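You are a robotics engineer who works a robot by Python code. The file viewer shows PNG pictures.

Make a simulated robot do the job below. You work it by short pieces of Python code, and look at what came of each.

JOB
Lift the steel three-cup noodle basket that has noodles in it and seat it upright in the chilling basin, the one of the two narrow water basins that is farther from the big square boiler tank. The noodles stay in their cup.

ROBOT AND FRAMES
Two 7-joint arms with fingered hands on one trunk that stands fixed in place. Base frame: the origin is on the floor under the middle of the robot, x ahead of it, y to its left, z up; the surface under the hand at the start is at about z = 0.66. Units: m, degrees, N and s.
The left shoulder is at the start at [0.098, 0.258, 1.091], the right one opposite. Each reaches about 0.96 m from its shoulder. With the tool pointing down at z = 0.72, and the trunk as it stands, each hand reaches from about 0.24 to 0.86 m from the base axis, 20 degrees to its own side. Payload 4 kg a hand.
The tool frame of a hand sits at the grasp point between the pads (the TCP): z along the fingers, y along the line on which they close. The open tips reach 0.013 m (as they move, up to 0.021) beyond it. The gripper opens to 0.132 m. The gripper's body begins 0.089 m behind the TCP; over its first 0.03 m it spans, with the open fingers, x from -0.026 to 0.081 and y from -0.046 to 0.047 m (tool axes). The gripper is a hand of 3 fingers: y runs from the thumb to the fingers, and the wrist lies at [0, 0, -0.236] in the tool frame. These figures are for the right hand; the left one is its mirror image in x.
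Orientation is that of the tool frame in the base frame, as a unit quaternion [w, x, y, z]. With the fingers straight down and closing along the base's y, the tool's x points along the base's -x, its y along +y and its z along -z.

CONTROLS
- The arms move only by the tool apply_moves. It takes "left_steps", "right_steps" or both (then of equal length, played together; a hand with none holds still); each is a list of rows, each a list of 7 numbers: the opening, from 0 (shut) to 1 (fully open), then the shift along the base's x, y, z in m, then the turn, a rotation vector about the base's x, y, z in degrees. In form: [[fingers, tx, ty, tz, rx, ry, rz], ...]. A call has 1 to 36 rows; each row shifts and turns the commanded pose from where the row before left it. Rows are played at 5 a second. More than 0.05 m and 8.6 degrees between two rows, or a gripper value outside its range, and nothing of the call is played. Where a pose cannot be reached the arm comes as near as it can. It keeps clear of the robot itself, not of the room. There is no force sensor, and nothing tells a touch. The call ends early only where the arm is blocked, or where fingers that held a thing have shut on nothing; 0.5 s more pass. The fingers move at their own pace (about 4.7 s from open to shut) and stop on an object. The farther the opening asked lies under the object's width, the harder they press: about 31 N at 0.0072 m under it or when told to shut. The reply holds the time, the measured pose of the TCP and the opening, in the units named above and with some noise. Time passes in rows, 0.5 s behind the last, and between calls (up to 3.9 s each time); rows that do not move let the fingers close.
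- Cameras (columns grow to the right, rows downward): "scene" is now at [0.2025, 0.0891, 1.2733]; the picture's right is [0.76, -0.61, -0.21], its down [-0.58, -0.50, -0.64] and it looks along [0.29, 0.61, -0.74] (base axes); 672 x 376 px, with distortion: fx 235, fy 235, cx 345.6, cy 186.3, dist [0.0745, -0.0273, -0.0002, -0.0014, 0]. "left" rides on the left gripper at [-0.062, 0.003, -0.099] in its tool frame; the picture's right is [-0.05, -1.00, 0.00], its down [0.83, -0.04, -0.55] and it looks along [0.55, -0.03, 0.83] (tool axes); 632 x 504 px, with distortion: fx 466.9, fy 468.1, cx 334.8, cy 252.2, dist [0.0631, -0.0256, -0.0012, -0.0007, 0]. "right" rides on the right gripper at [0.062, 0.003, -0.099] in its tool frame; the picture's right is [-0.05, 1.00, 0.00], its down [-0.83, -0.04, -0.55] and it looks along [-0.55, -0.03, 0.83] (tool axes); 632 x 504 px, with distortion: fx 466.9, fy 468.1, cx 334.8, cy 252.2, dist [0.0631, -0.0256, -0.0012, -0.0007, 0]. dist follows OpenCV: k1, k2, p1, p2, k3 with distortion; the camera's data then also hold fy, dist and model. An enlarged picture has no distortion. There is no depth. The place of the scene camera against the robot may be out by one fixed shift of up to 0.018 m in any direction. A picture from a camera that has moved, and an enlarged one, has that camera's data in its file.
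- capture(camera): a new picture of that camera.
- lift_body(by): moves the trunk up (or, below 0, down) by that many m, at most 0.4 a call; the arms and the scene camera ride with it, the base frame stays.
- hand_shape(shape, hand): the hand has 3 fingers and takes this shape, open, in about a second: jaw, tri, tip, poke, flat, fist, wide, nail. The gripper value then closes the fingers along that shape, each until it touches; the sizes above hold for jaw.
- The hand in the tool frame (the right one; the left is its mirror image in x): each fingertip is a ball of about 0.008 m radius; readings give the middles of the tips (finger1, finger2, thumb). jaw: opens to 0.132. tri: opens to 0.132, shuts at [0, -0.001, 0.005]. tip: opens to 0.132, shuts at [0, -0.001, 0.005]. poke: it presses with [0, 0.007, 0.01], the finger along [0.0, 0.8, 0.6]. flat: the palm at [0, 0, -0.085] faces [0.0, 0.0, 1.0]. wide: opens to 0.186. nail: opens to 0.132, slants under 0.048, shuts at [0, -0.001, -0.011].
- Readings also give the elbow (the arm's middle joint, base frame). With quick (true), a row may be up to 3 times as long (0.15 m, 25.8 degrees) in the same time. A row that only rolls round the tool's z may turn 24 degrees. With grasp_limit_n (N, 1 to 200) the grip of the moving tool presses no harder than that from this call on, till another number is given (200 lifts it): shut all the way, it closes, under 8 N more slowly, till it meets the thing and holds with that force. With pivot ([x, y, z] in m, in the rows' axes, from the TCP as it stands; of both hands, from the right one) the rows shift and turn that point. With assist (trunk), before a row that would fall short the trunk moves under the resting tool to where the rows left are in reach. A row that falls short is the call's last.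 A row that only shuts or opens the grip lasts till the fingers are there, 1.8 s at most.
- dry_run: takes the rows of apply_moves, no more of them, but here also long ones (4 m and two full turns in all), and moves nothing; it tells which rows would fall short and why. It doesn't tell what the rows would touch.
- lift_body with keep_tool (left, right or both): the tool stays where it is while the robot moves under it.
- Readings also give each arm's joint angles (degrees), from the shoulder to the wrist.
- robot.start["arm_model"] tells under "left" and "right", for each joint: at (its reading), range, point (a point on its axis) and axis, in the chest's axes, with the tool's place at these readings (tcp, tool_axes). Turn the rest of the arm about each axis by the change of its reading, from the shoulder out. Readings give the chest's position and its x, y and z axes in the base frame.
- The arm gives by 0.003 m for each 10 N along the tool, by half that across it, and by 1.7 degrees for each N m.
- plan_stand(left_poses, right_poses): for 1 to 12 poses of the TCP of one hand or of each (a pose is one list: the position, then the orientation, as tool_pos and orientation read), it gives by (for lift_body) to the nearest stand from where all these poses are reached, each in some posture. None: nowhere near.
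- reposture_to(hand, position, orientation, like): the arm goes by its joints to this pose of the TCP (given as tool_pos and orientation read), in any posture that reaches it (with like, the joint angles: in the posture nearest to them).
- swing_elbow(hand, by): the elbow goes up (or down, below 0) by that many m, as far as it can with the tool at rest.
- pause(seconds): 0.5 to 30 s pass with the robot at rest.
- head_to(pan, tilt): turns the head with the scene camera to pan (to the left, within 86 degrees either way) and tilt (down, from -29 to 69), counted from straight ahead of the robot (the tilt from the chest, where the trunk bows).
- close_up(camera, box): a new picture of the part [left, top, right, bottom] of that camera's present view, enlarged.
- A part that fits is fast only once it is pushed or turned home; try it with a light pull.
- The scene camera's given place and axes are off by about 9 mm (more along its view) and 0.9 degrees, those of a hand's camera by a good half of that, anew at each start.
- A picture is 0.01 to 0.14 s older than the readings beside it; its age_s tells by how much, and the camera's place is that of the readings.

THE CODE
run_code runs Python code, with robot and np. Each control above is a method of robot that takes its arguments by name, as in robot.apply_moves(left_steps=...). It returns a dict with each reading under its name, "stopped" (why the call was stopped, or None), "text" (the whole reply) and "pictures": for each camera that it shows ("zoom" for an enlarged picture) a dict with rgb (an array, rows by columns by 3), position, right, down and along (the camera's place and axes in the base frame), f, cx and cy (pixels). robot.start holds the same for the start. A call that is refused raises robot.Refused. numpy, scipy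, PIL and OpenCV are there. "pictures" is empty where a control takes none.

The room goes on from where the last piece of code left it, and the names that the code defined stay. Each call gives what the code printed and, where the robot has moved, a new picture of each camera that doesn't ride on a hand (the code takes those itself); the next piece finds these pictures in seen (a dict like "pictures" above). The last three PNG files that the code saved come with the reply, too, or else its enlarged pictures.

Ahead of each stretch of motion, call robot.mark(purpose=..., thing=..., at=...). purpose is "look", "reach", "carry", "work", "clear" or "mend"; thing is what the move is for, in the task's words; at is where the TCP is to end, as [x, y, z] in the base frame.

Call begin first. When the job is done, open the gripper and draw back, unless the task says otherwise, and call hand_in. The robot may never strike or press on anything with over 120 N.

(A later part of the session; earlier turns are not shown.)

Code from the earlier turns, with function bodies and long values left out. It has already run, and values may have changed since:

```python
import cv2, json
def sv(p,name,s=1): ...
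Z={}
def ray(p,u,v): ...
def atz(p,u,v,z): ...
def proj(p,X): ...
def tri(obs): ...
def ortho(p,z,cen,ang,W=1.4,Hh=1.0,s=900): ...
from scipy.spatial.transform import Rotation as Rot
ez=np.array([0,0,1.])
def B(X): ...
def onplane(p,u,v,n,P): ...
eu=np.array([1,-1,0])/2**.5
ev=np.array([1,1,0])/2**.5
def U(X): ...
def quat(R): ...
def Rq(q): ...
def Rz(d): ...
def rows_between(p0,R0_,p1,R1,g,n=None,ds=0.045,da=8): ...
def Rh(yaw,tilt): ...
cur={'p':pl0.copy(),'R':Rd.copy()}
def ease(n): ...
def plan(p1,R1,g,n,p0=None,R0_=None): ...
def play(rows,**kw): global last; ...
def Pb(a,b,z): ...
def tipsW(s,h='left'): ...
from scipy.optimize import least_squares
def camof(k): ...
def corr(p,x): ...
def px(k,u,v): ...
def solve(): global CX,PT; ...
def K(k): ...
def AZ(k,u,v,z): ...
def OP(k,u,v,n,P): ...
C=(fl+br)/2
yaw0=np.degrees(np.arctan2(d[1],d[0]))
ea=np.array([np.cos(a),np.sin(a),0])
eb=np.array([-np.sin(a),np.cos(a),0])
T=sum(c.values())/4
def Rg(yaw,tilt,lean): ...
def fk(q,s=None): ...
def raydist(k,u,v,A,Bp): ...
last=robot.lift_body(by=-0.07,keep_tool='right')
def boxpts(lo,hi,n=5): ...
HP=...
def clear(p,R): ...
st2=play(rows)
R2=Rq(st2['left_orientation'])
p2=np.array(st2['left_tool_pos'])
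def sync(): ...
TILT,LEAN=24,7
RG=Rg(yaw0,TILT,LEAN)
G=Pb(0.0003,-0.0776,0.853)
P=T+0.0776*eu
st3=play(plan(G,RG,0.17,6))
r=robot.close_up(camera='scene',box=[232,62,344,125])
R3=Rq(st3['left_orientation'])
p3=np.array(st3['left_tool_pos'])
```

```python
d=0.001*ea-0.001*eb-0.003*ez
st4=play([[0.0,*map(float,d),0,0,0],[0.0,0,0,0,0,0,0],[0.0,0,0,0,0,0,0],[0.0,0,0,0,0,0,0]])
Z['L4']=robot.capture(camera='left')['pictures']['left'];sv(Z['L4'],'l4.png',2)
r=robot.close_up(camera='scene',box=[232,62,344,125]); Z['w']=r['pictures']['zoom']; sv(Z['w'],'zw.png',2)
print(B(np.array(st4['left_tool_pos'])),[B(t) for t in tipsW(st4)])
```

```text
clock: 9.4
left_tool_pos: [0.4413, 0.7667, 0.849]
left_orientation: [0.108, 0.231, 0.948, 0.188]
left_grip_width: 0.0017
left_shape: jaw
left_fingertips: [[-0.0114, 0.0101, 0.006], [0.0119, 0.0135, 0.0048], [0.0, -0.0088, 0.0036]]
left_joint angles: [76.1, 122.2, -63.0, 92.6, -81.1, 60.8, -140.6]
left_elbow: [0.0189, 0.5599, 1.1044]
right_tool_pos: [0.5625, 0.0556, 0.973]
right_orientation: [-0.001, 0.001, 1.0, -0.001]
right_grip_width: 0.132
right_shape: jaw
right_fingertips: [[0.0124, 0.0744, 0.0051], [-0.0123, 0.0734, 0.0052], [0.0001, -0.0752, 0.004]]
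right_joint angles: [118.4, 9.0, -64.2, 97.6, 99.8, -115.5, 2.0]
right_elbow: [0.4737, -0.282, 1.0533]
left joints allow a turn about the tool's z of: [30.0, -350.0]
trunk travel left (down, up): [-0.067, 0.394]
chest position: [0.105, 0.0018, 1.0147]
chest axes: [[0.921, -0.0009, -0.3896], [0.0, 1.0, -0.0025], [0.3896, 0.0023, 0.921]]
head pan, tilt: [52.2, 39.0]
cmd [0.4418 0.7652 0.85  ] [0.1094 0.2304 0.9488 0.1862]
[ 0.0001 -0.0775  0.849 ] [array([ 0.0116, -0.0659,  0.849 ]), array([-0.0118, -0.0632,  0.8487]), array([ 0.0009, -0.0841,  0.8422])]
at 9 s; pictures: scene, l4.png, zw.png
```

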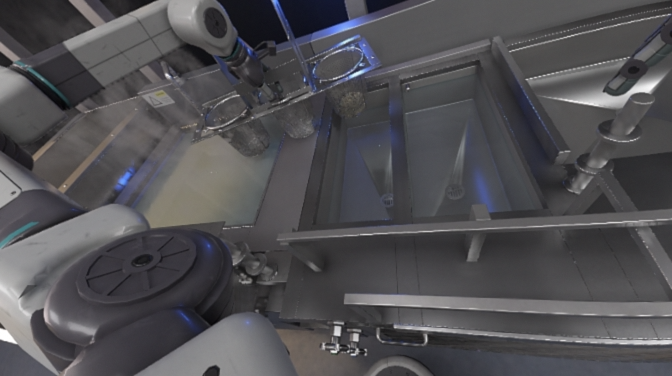

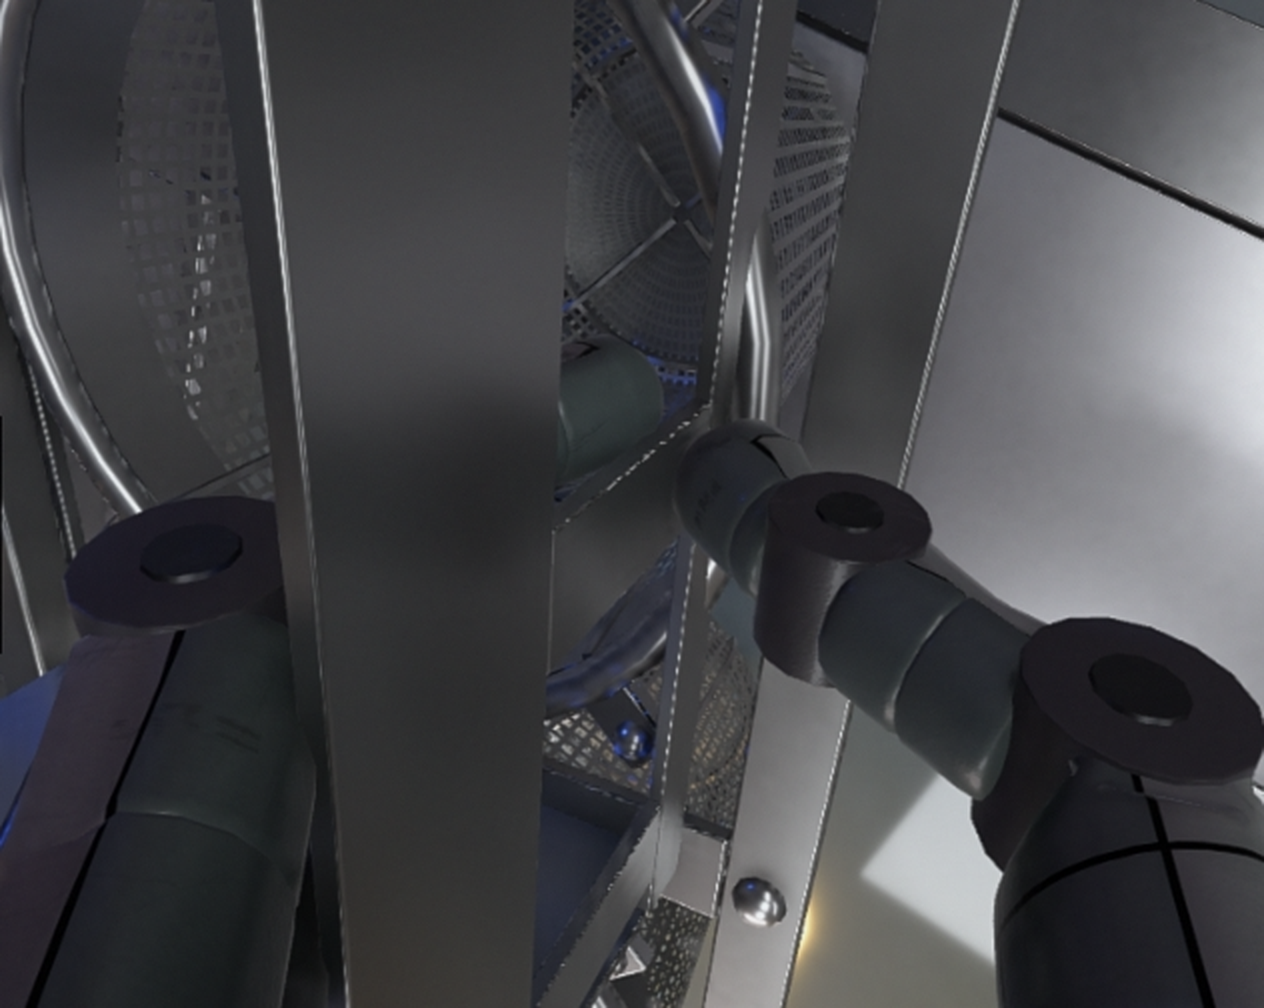

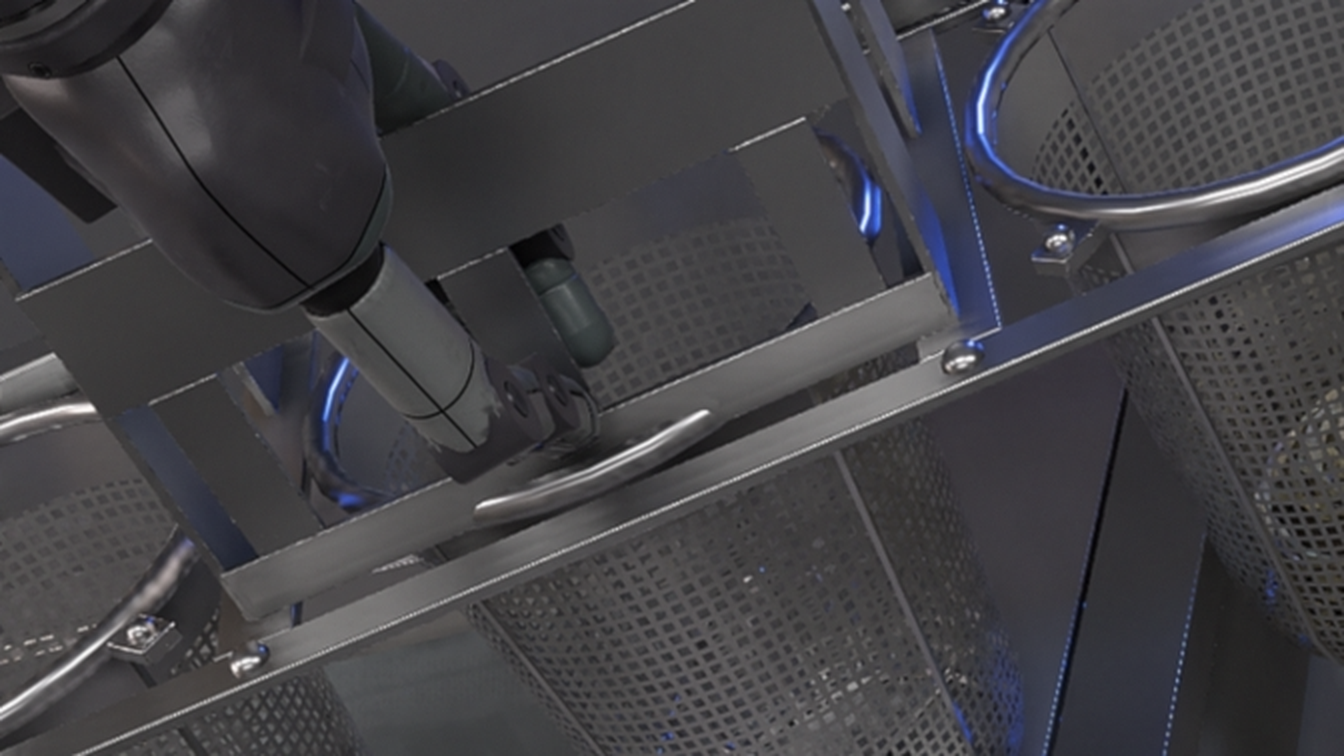

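```python
PF=T+0.0776*eu;PF[2]=0.69
robot.mark(purpose='carry',thing='the noodle basket, to the chilling basin',at=[float(x) for x in PF])
st5=play([[0.0,0,0,dz,0,0,0] for dz in (0.002,0.004,0.005,0.005,0.003)])
Z['L5']=robot.capture(camera='left')['pictures']['left'];sv(Z['L5'],'l5.png',2)
r=robot.close_up(camera='scene',box=[180,25,400,165]); Z['x']=r['pictures']['zoom']; sv(Z['x'],'zx.png',2)
print(B(np.array(st5['left_tool_pos'])),[B(t) for t in tipsW(st5)])
```

```text
clock: 11.1
left_tool_pos: [0.4415, 0.7677, 0.8661]
left_orientation: [0.106, 0.231, 0.951, 0.179]
left_grip_width: 0.002
left_shape: jaw
left_fingertips: [[-0.0123, 0.0049, 0.0056], [0.0123, 0.0062, 0.0038], [-0.0005, -0.0078, 0.0039]]
left_joint angles: [75.6, 122.5, -60.0, 91.6, -79.9, 64.2, -141.3]
left_elbow: [0.0206, 0.5603, 1.11]
right_tool_pos: [0.5628, 0.056, 0.9732]
right_orientation: [-0.001, 0.001, 1.0, -0.002]
right_grip_width: 0.132
right_shape: jaw
right_fingertips: [[0.0124, 0.0744, 0.0051], [-0.0123, 0.0734, 0.0052], [0.0001, -0.0752, 0.004]]
right_joint angles: [118.4, 9.3, -64.1, 97.9, 99.9, -115.5, 2.2]
right_elbow: [0.472, -0.2848, 1.0472]
left joints allow a turn about the tool's z of: [30.0, -340.0]
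trunk travel left (down, up): [-0.067, 0.394]
chest position: [0.1061, 0.005, 1.0135]
chest axes: [[0.9205, -0.0017, -0.3908], [0.0, 1.0, -0.0044], [0.3908, 0.0041, 0.9205]]
head pan, tilt: [52.2, 39.0]
cmd [0.4418 0.7652 0.869 ] [0.1094 0.2304 0.9488 0.1862]
[-0.0002 -0.0765  0.8661] [array([ 0.0124, -0.0698,  0.8644]), array([-0.0123, -0.0694,  0.8636]), array([ 0.0011, -0.0822,  0.8596])]
at 11 s; pictures: scene, l5.png, zx.png
```

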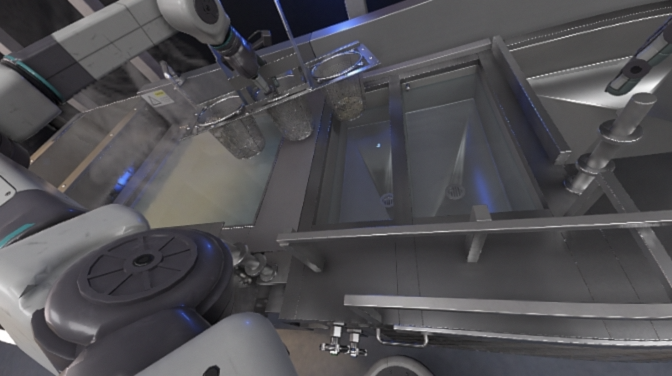

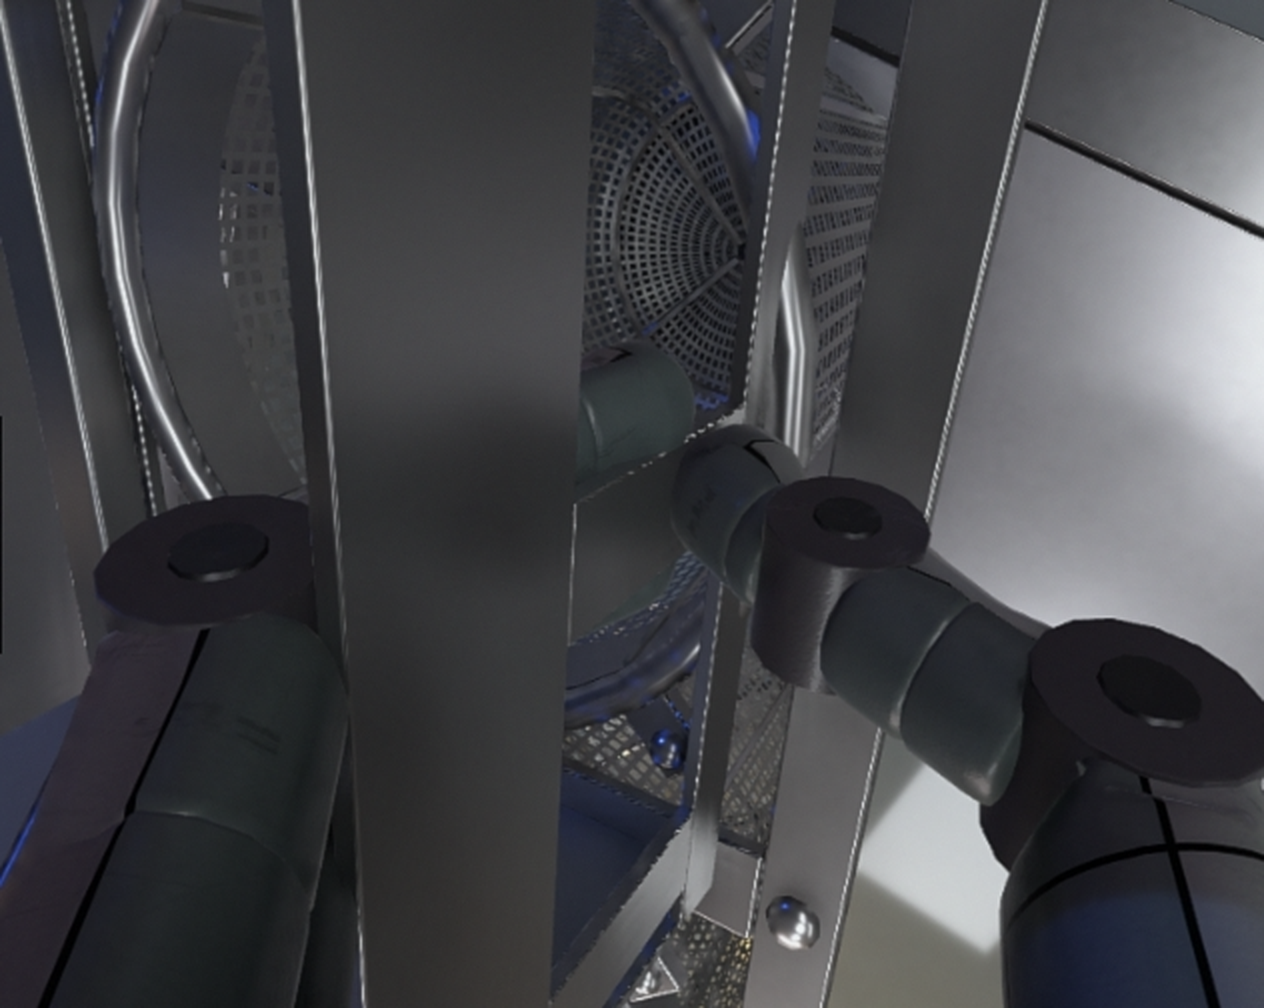

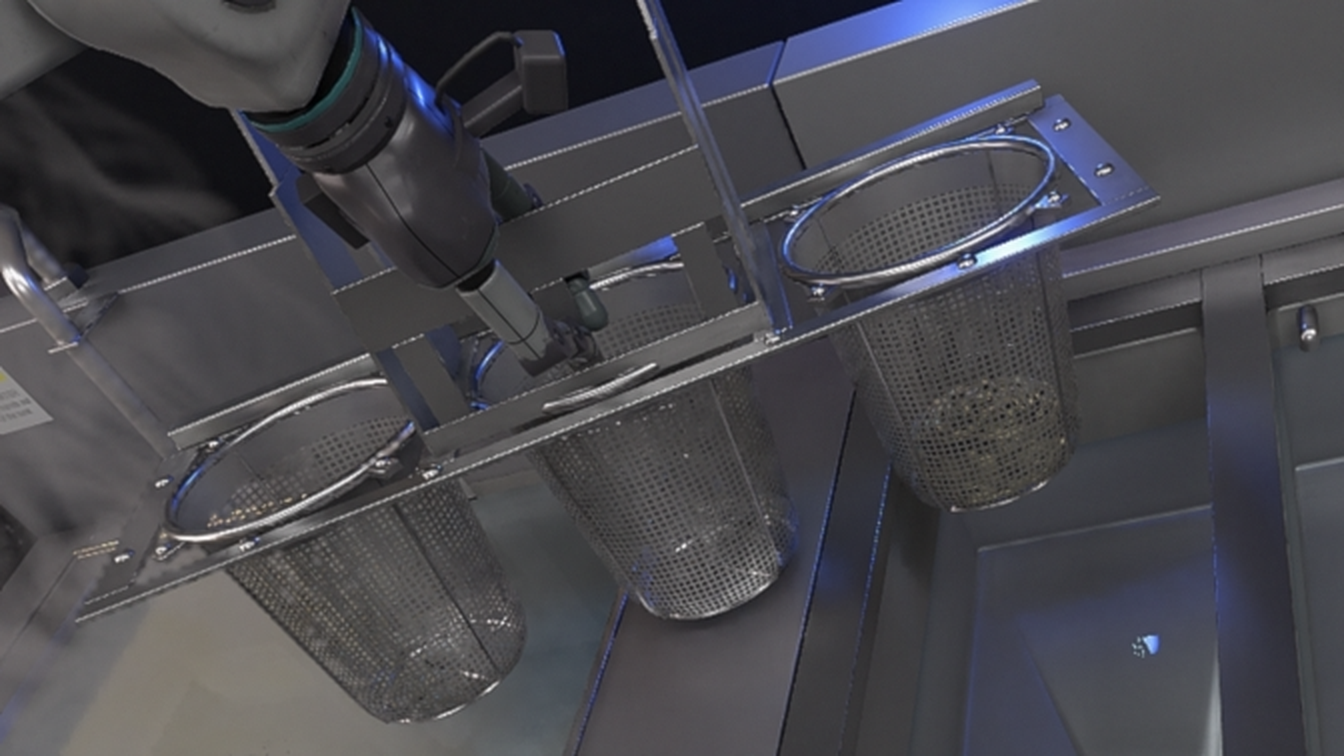

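```python
MP=dict(FL=(-.298,-.1016,0),FR=(.298,-.1016,0),BR=(.298,.1016,0),BL=(-.298,.1016,0),f1=(-.1994,-.0932,.0006),f2=(-.0945,-.0932,.0006),f3=(.0945,-.0932,.0006),f4=(.1994,-.0932,.0006),
 elf=(-.287,-.045,.0005),elb=(-.287,.045,.0005),erf=(.287,-.045,.0005),erb=(.287,.045,.0005),pTL=(-.094,-.076,.0897),pTR=(.094,-.076,.0897),step=(-.0944,-.0703,.135),
 ptr=(.0087,-.0764,.058),pbr=(.0087,-.0764,.0146),cup=(0,0,-.155))
def fitB(obs,x0=None,show=True):
    if x0 is None:x0=np.r_[C,0,0,yaw0]
    cams={k:K(k) for k in set(o[0] for o in obs)}
    def res(x):
        R=Rot.from_euler('xyz',x[3:],degrees=True).as_matrix();out=[]
        for k,n,u,v in obs:
            q=cams[k];X=x[:3]+R@np.array(MP[n]);out.append((proj(q,X)[0]-px(k,u,v))/q['f']*((X-q['position'])@q['along'])*1e3)
        return np.concatenate(out)
    s=least_squares(res,x0,loss='soft_l1',x_scale=[.001]*3+[.2]*3)
    if show:print('pose',s.x,'res mm',np.round(np.linalg.norm(s.fun.reshape(-1,2),axis=1),1))
    return s.x
ox=[('x',*o) for o in [('FL',76,620),('FR',1160,197),('BR',1060,95),('elf',123,557),('elb',163,483),('f1',248,544),('f2',430,471),('f3',772,338),('f4',966,261),('erf',1104,170),('erb',1062,125),('pTL',333,293),('pTR',696,147),('step',272,197)]]
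ol=[('L5',*o) for o in [('f2',792,922),('pbr',742,412),('ptr',576,505),('cup',742,252)]]
fitB(ox);fitB(ol);X5=fitB(ox+ol)
X4=fitB([('L4',*o) for o in [('f2',759,901),('pbr',708,405),('ptr',553,532),('cup',680,214)]]+[('w','f2',248,660),('w','f3',962,358),('w','pTL',17,298),('w','ptr',511,247)])
def inB(x,P): return (np.array(P)-x[:3])@Rot.from_euler('xyz',x[3:],degrees=True).as_matrix()
def outB(x,P): return np.array(P)@Rot.from_euler('xyz',x[3:],degrees=True).as_matrix().T+x[:3]
print(inB(X4,tipsW(st4)));print(inB(X5,tipsW(st5)));print('cup bottom',outB(X5,[[0,.045,-.158],[0,0,-.158],[0,-.045,-.158]]))
```

```text
pose [  0.4705   0.8315   0.8252  -6.1715   2.5772 -26.7309] res mm [0.1 1.2 1.6 0.2 0.3 0.6 1.5 0.5 0.9 0.8 0.7 0.9 0.6 1.9]
pose [  0.4706   0.8311   0.8261  -6.1153   2.3887 -26.7937] res mm [0.1 0.6 0.6 0.1]
pose [  0.4704   0.8314   0.8253  -6.1732   2.558  -26.7683] res mm [0.2 1.2 1.5 0.2 0.3 0.5 1.4 0.5 0.9 0.9 0.7 1.  0.7 1.9 0.4 0.8 0.2 0.8]
pose [  0.4774   0.835    0.82    -0.1429   0.1357 -28.378 ] res mm [1.2 1.  0.7 0.4 0.5 0.6 0.4 1.7]
[[ 0.0122 -0.0657  0.0288]
 [-0.0112 -0.0629  0.0285]
 [ 0.0014 -0.0839  0.0219]]
[[ 0.0139 -0.0675  0.0326]
 [-0.0107 -0.066   0.0309]
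 [ 0.0024 -0.0788  0.0261]]
cup bottom [[0.4765 0.8594 0.6636]
 [0.4565 0.8194 0.6684]
 [0.4366 0.7793 0.6732]]
at 11 s; pictures: none, as the robot has not moved
```

```python
r=robot.close_up(camera='left',box=[270,160,450,340]); Z['l5a']=r['pictures']['zoom']
def svg(p,name,s=2,g=0.65):
    im=(255*(np.asarray(p['rgb'])/255.)**g).astype('uint8');sv({'rgb':im},name,s)
svg(Z['l5a'],'zl5a.png')
r=robot.close_up(camera='scene',box=[245,78,305,112]); Z['y']=r['pictures']['zoom']; svg(Z['y'],'zy.png')
print(proj(K('l5a'),tipsW(st5))*2,proj(K('y'),tipsW(st5))*2,Z['l5a']['f'],Z['y']['f'])
print(r['text'])
```

```text
[[375.7357 185.8383]
 [335.1203 638.3975]
 [631.9832 435.2336]] [[726.7791 158.7233]
 [554.1934 238.3949]
 [666.6203 275.6925]] 1314.7 2640.4
11.24 times; it has an f, cx and cy of its own
at 11 s; pictures: zl5a.png, zy.png
```

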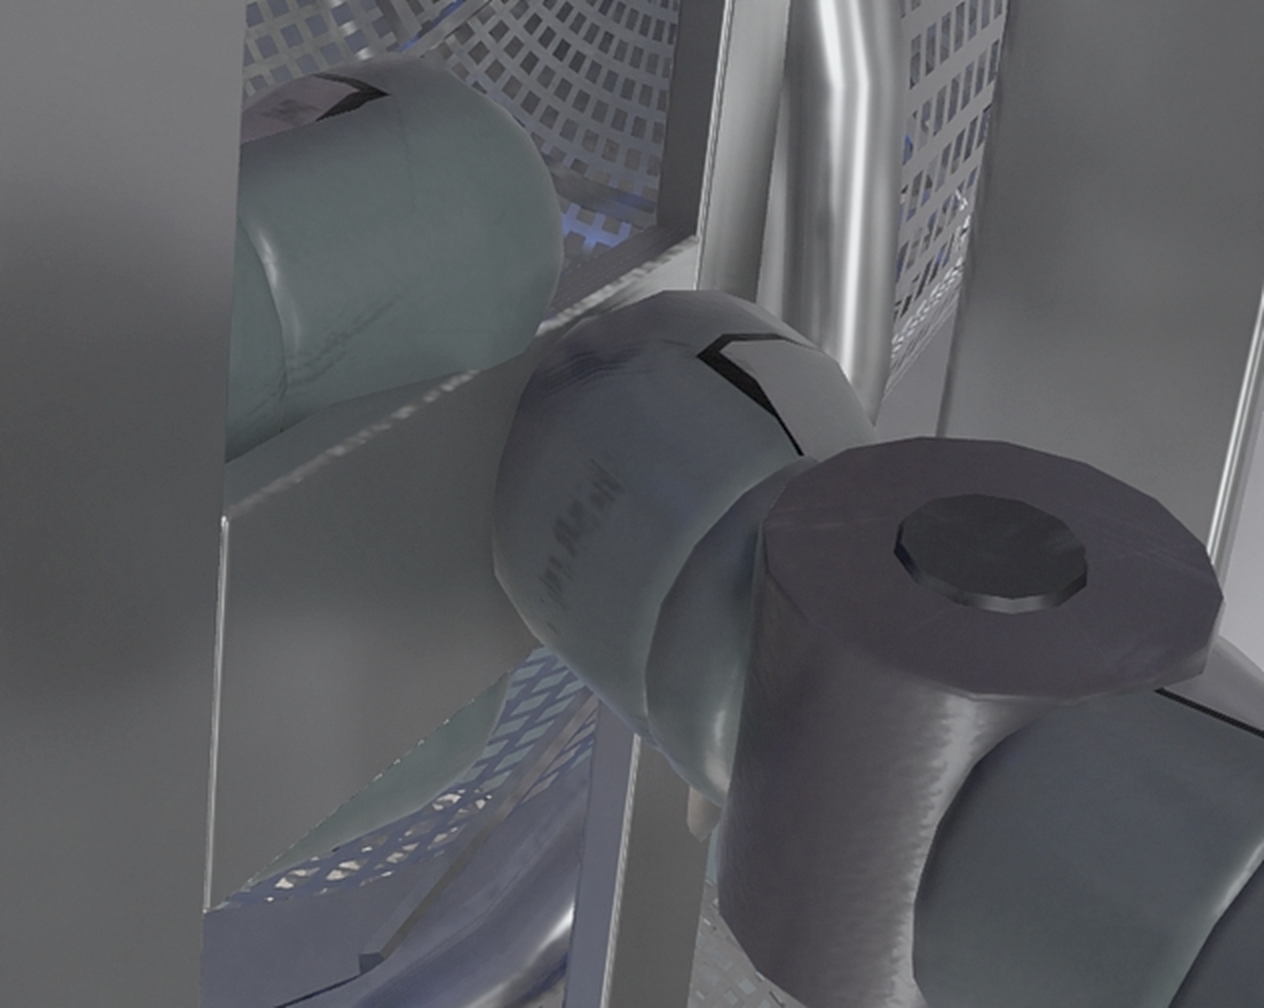

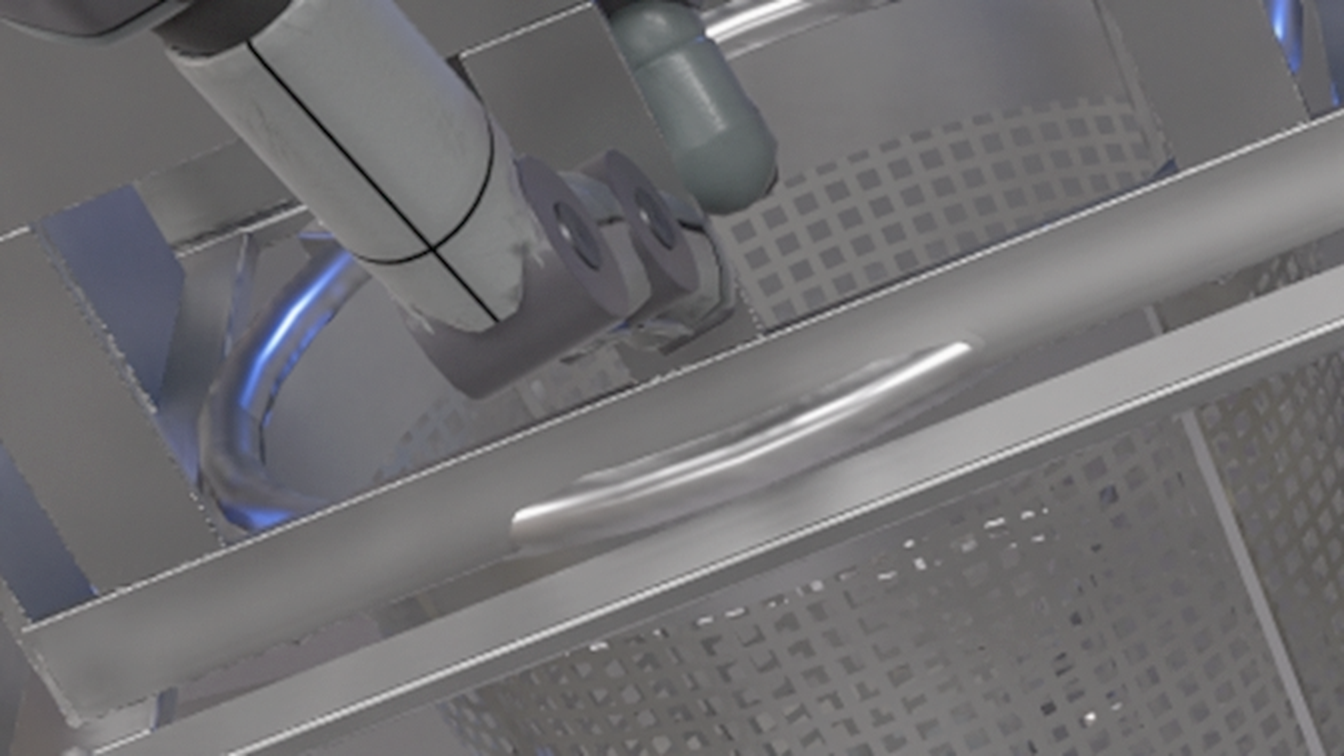

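```python
rv=6.0*ea-2.5*eb
Rn=Rot.from_rotvec(rv,degrees=True).as_matrix()@cur['R']
st6=play(plan(cur['p']+[0,0,0.014],Rn,0.0,6))
Z['L6']=robot.capture(camera='left')['pictures']['left'];svg(Z['L6'],'l6.png',2,0.8)
r=robot.close_up(camera='scene',box=[180,25,400,165]); Z['x6']=r['pictures']['zoom']; svg(Z['x6'],'zx6.png',2,0.8)
```

```text
clock: 13.5
left_tool_pos: [0.4413, 0.7675, 0.8801]
left_orientation: [0.136, 0.224, 0.942, 0.211]
left_grip_width: 0.0023
left_shape: jaw
left_fingertips: [[-0.0111, 0.0029, 0.0041], [0.0123, 0.0062, 0.0038], [-0.0005, -0.0078, 0.0039]]
left_joint angles: [77.6, 125.4, -61.2, 95.1, -81.0, 59.6, -139.4]
left_elbow: [0.0011, 0.5491, 1.1118]
right_tool_pos: [0.5627, 0.0574, 0.9732]
right_orientation: [-0.001, 0.001, 1.0, -0.002]
right_grip_width: 0.132
right_shape: jaw
right_fingertips: [[0.0124, 0.0744, 0.0051], [-0.0123, 0.0734, 0.0052], [0.0001, -0.0752, 0.004]]
right_joint angles: [118.3, 9.3, -64.1, 98.0, 99.9, -115.5, 2.2]
right_elbow: [0.472, -0.2848, 1.0472]
left joints allow a turn about the tool's z of: [30.0, -340.0]
trunk travel left (down, up): [-0.067, 0.394]
chest position: [0.1069, 0.0051, 1.0142]
chest axes: [[0.9203, -0.002, -0.3911], [0.0, 1.0, -0.0051], [0.3911, 0.0047, 0.9203]]
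head pan, tilt: [52.2, 39.0]
cmd [0.4418 0.7652 0.883 ] [0.1431 0.2256 0.9359 0.2296]
at 14 s; pictures: scene, l6.png, zx6.png
```

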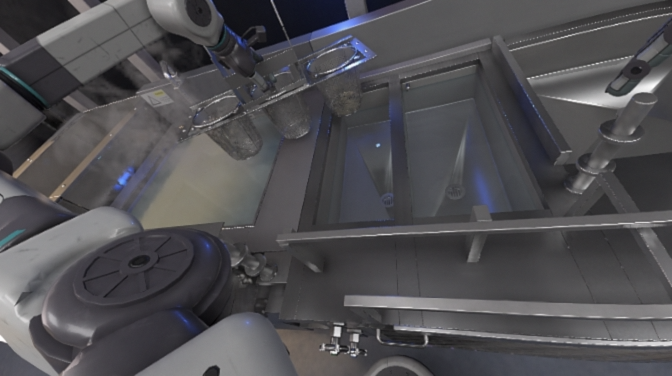

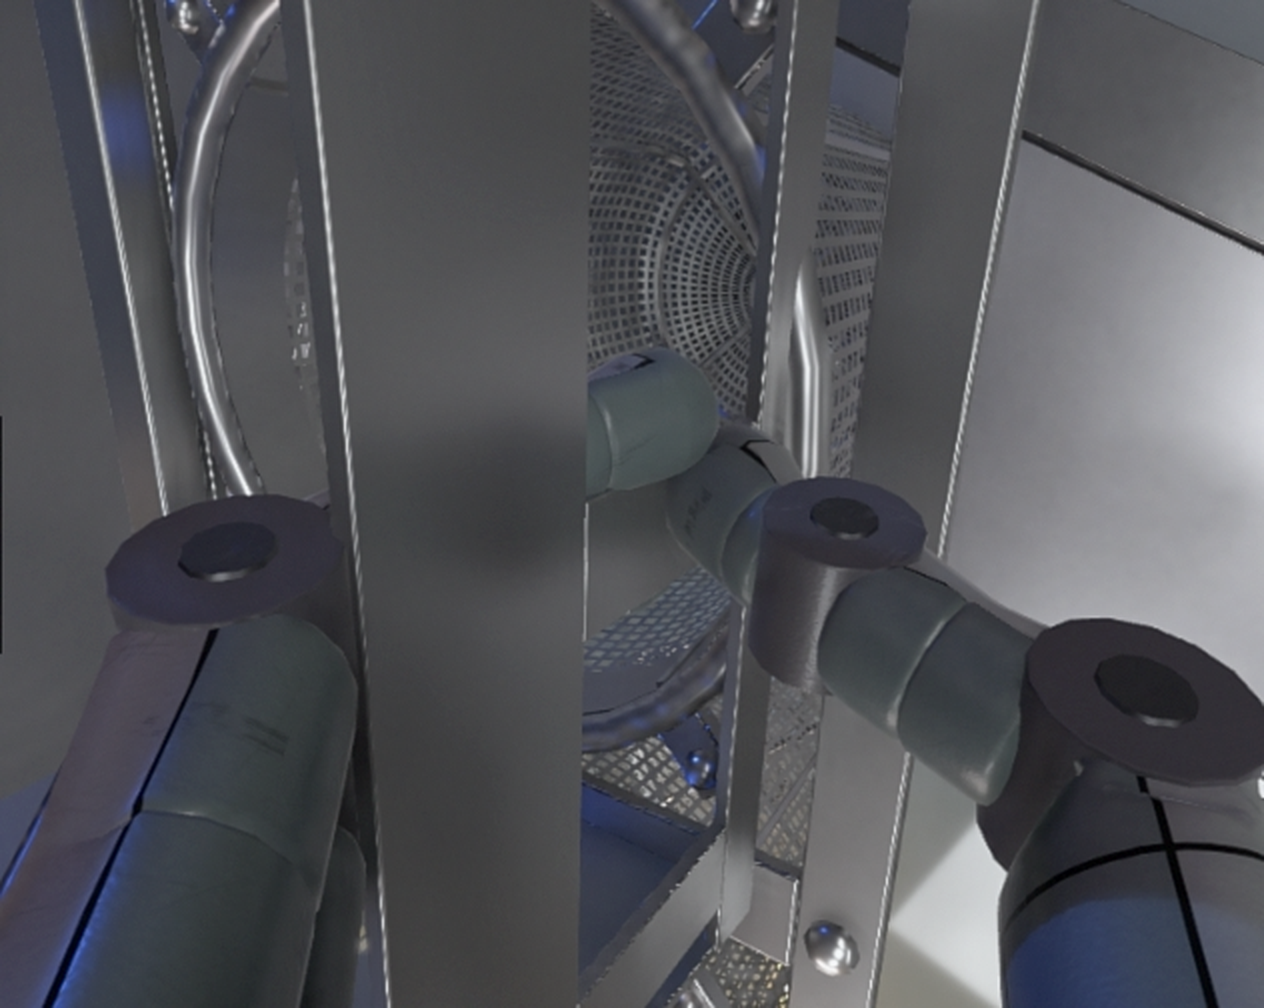

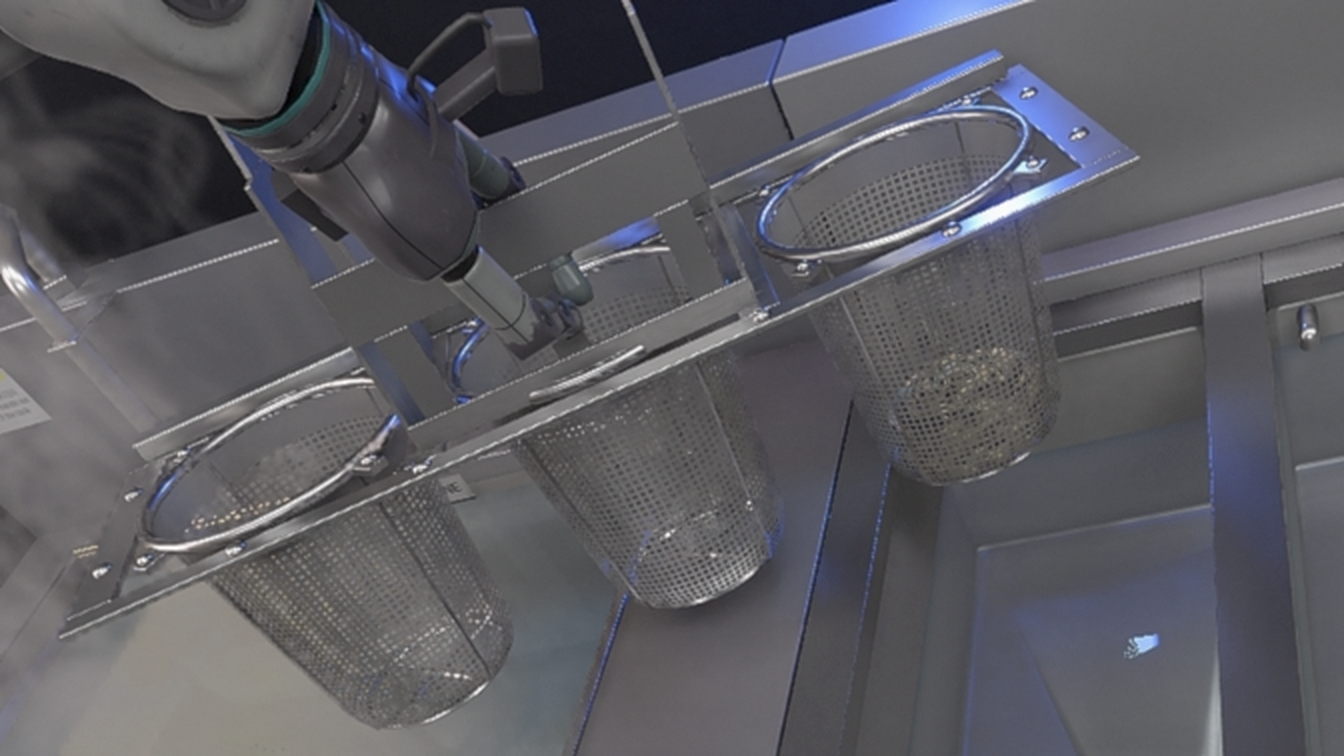

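```python
ox=[('x6',*o) for o in [('FL',60,636),('FR',1139,158),('BR',1022,65),('elf',101,571),('elb',132,496),('f1',234,550),('f2',419,467),('f3',760,315),('f4',951,229),('erf',1078,133),('erb',1029,92),('pTL',312,288),('pTR',676,121),('step',246,188)]]
ol=[('L6',*o) for o in [('f2',832,948),('ptr',586,503)]]
X6=fitB(ox+ol,X5)
print(inB(X6,tipsW(st6)));print('cup bottom',outB(X6,[[0,.045,-.158],[0,0,-.158],[.189,.045,-.158],[-.189,.045,-.158]]))
print('deflection',Rot.from_matrix(Rq(st6['left_orientation'])@cur['R'].T).as_rotvec(degrees=True)@np.stack([ea,eb,ez],1))
rr=robot.capture(camera='left');Z['L6b']=rr['pictures']['left'];svg(Z['L6b'],'l6b.png',2,0.8);print(rr['text'])
def gray(p):return cv2.cvtColor(np.asarray(p['rgb']).astype('uint8'),cv2.COLOR_RGB2GRAY)
pts=np.array([[416,474],[350,385],[293,251],[92,8]],np.float32)
print(cv2.calcOpticalFlowPyrLK(gray(Z['L6']),gray(Z['L6b']),pts,None)[0]-pts)
```

```text
pose [  0.4646   0.8361   0.8353  -4.9855   1.892  -22.7767] res mm [0.2 1.5 2.  0.3 0.5 1.  1.3 0.2 0.6 1.2 0.7 0.5 0.7 0.7 0.5 1.1]
[[ 0.0153 -0.0727  0.0387]
 [-0.0076 -0.0672  0.0364]
 [ 0.0048 -0.0806  0.0312]]
cup bottom [[0.4718 0.8668 0.674 ]
 [0.4545 0.8255 0.678 ]
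 [0.6459 0.7937 0.6678]
 [0.2976 0.94   0.6803]]
deflection [-2.3822  0.1801  0.2136]
taken
[[-0.0031  0.0038]
 [ 0.0085 -0.0055]
 [ 0.0031 -0.0133]
 [-0.0015 -0.0029]]
at 14 s; pictures: l6b.png
```

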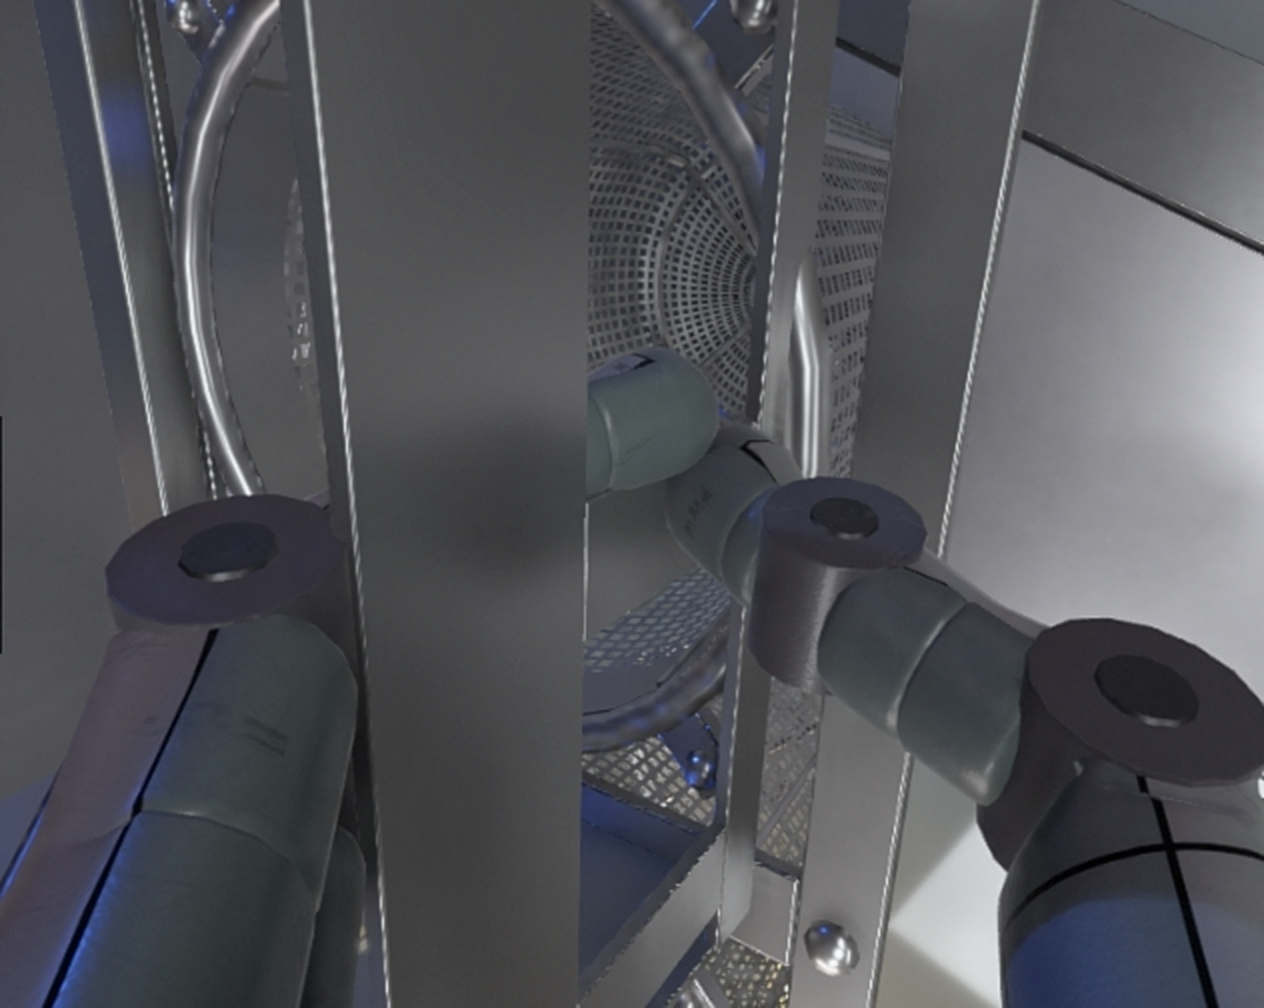

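```python
st7=play(plan(cur['p']+np.array([0,0,0.03])-0.02*ev,cur['R'],0.0,5))
Z['L7']=robot.capture(camera='left')['pictures']['left'];svg(Z['L7'],'l7.png',2,0.8)
print(cv2.calcOpticalFlowPyrLK(gray(Z['L6']),gray(Z['L7']),pts,None)[0]-pts)
r=robot.close_up(camera='scene',box=[170,15,390,155]); Z['x7']=r['pictures']['zoom']; svg(Z['x7'],'zx7.png',2,0.8)
```

```text
clock: 15.1
left_tool_pos: [0.4284, 0.7542, 0.9126]
left_orientation: [0.138, 0.224, 0.937, 0.228]
left_grip_width: 0.0018
left_shape: jaw
left_fingertips: [[-0.0111, 0.0029, 0.0041], [0.0123, 0.0062, 0.0038], [-0.0005, -0.0078, 0.0039]]
left_joint angles: [80.2, 129.1, -59.5, 99.2, -82.0, 61.8, -138.3]
left_elbow: [-0.0167, 0.5405, 1.1189]
right_tool_pos: [0.5637, 0.0583, 0.9716]
right_orientation: [-0.002, 0.0, 1.0, -0.001]
right_grip_width: 0.132
right_shape: jaw
right_fingertips: [[0.0124, 0.0744, 0.0051], [-0.0123, 0.0734, 0.0052], [0.0001, -0.0752, 0.004]]
right_joint angles: [118.2, 9.3, -64.2, 98.0, 99.8, -115.4, 2.1]
right_elbow: [0.472, -0.2848, 1.0472]
left joints allow a turn about the tool's z of: [30.0, -330.0]
trunk travel left (down, up): [-0.067, 0.394]
chest position: [0.1061, 0.0055, 1.0146]
chest axes: [[0.9207, -0.002, -0.3903], [0.0, 1.0, -0.0051], [0.3903, 0.0047, 0.9207]]
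head pan, tilt: [52.2, 39.0]
cmd [0.4277 0.751  0.913 ] [0.1431 0.2256 0.9359 0.2296]
[[ 0.2773  1.185 ]
 [ 0.4657  0.7771]
 [ 0.5056 -0.1978]
 [ 2.6446  0.8062]]
at 15 s; pictures: scene, l7.png, zx7.png
```

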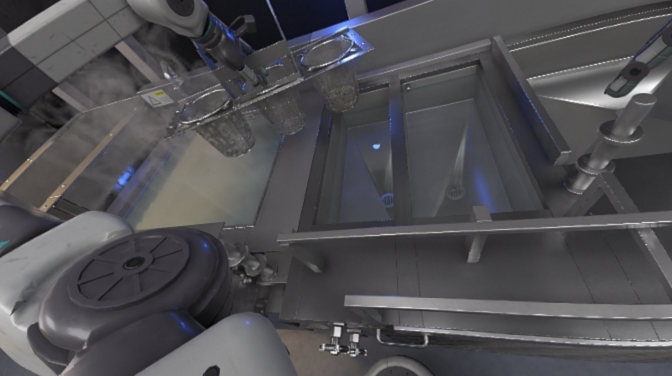

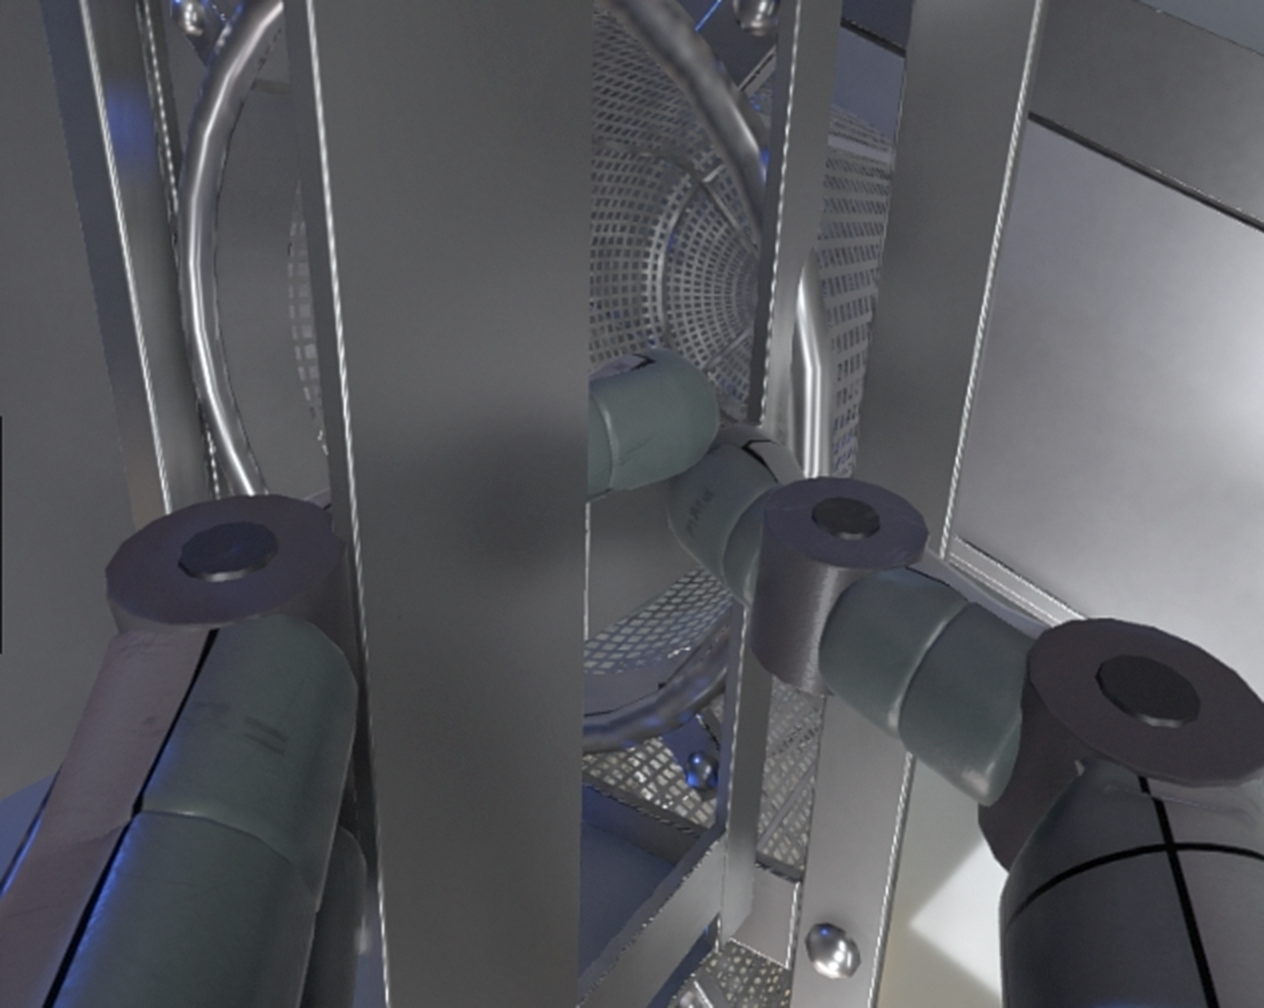

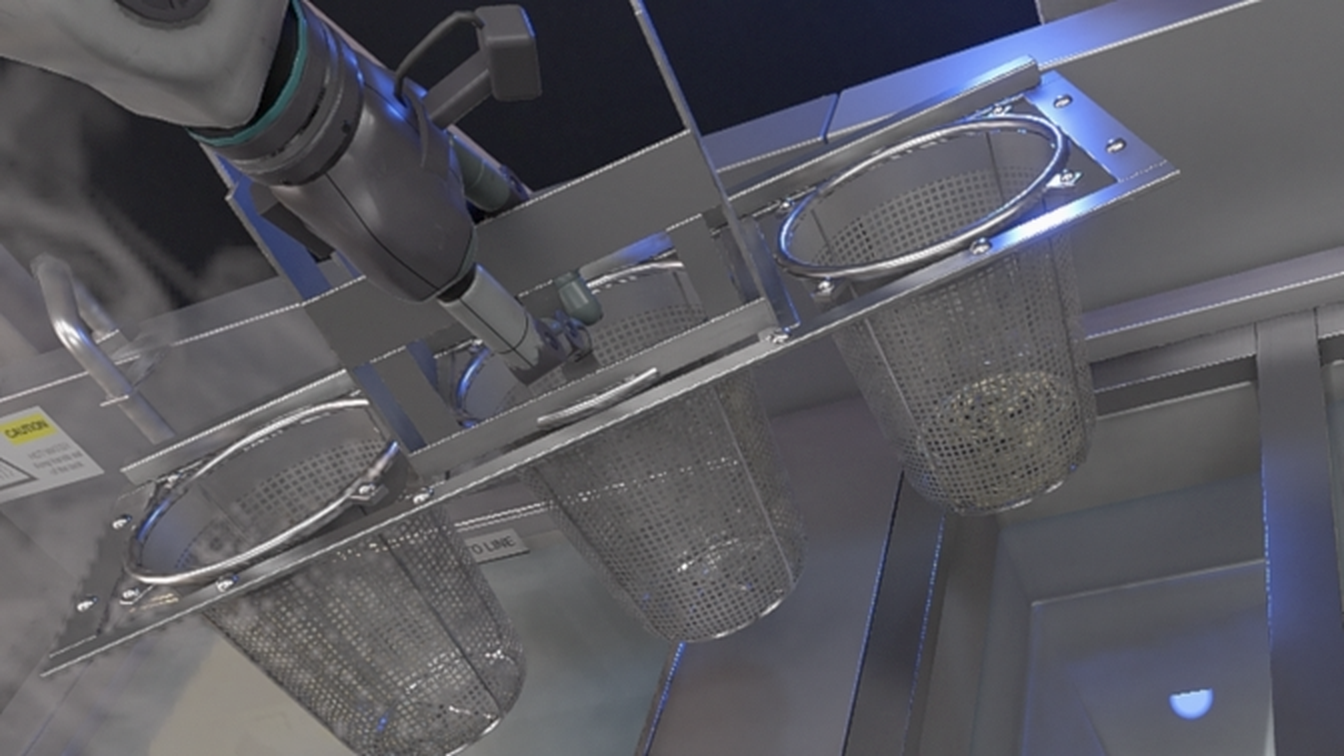

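```python
ox=[('x7',*o) for o in [('FL',42,674),('FR',1180,172),('BR',1056,72),('elf',86,604),('elb',122,523),('f1',227,583),('f2',423,496),('f3',779,337),('f4',981,246),('erf',1116,145),('erb',1063,100),('pTL',303,305),('pTR',688,130),('step',227,200)]]
ol=[('L7',*o) for o in [('f2',833,950),('ptr',587,503)]]
X7=fitB(ox+ol,X6)
def RX(x):return Rot.from_euler('xyz',x[3:],degrees=True).as_matrix()
def hand_for(xB,xnow,s):
    # measured hand pose that puts the basket at xB, grip unchanged
    D=RX(xB)@RX(xnow).T
    return xB[:3]+D@(np.array(s['left_tool_pos'])-xnow[:3]),D@Rq(s['left_orientation'])
def rows_for(XS,xnow,s,g=0.0):
    H=[hand_for(x,xnow,s) for x in [xnow]+list(XS)]
    return sum([rows_between(*H[i],*H[i+1],g,n=1) for i in range(len(H)-1)],[])
print(U(X7[:3]),inB(X7,tipsW(st7)))
sh=fk(last['left_joint angles'])[2][1];print('shoulder',sh)
for roll in (0,-2,-4):
  for pitch in (0,):
    for du in (0,-0.01):
        A=np.r_[(T+du*eu)[:2],0.862,roll,pitch,44.9];Bx=A.copy();Bx[2]=0.662
        print(roll,du,robot.dry_run(left_steps=rows_for([A,Bx],X7,st7))['text'].split('\n')[0],[round(float(np.linalg.norm(p-0.236*R[:,2]-sh)),3) for p,R in (hand_for(A,X7,st7),hand_for(Bx,X7,st7))])
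p,R=hand_for(Bx,X7,st7);print('tcp',U(p),'wrist',U(p-0.236*R[:,2]));X=HP@R.T+p;UU=np.array([U(x) for x in X]);print('hand lowest over partition',UU[UU[:,0]>0.15][:,2].min())
```

```text
pose [  0.4511   0.8239   0.8678  -3.3632   1.9538 -22.8313] res mm [0.2 1.7 1.5 0.6 0.1 0.2 0.1 0.5 0.9 0.7 1.3 1.  0.2 1.6 0.8 0.7]
[-0.4875  0.0905  0.8678] [[ 0.0163 -0.0723  0.0408]
 [-0.0065 -0.0668  0.0386]
 [ 0.0059 -0.0801  0.0333]]
shoulder [0.1387 0.2615 1.    ]
0 0 every row is in reach [0.707, 0.708]
0 -0.01 every row is in reach [0.7, 0.701]
-2 0 every row is in reach [0.702, 0.702]
-2 -0.01 every row is in reach [0.695, 0.694]
-4 0 every row is in reach [0.697, 0.695]
-4 -0.01 every row is in reach [0.69, 0.688]
tcp [0.0625 0.0045 0.7078] wrist [ 0.1728 -0.0476  0.9098]
hand lowest over partition 0.7737401255562154
at 15 s; pictures: scene
```

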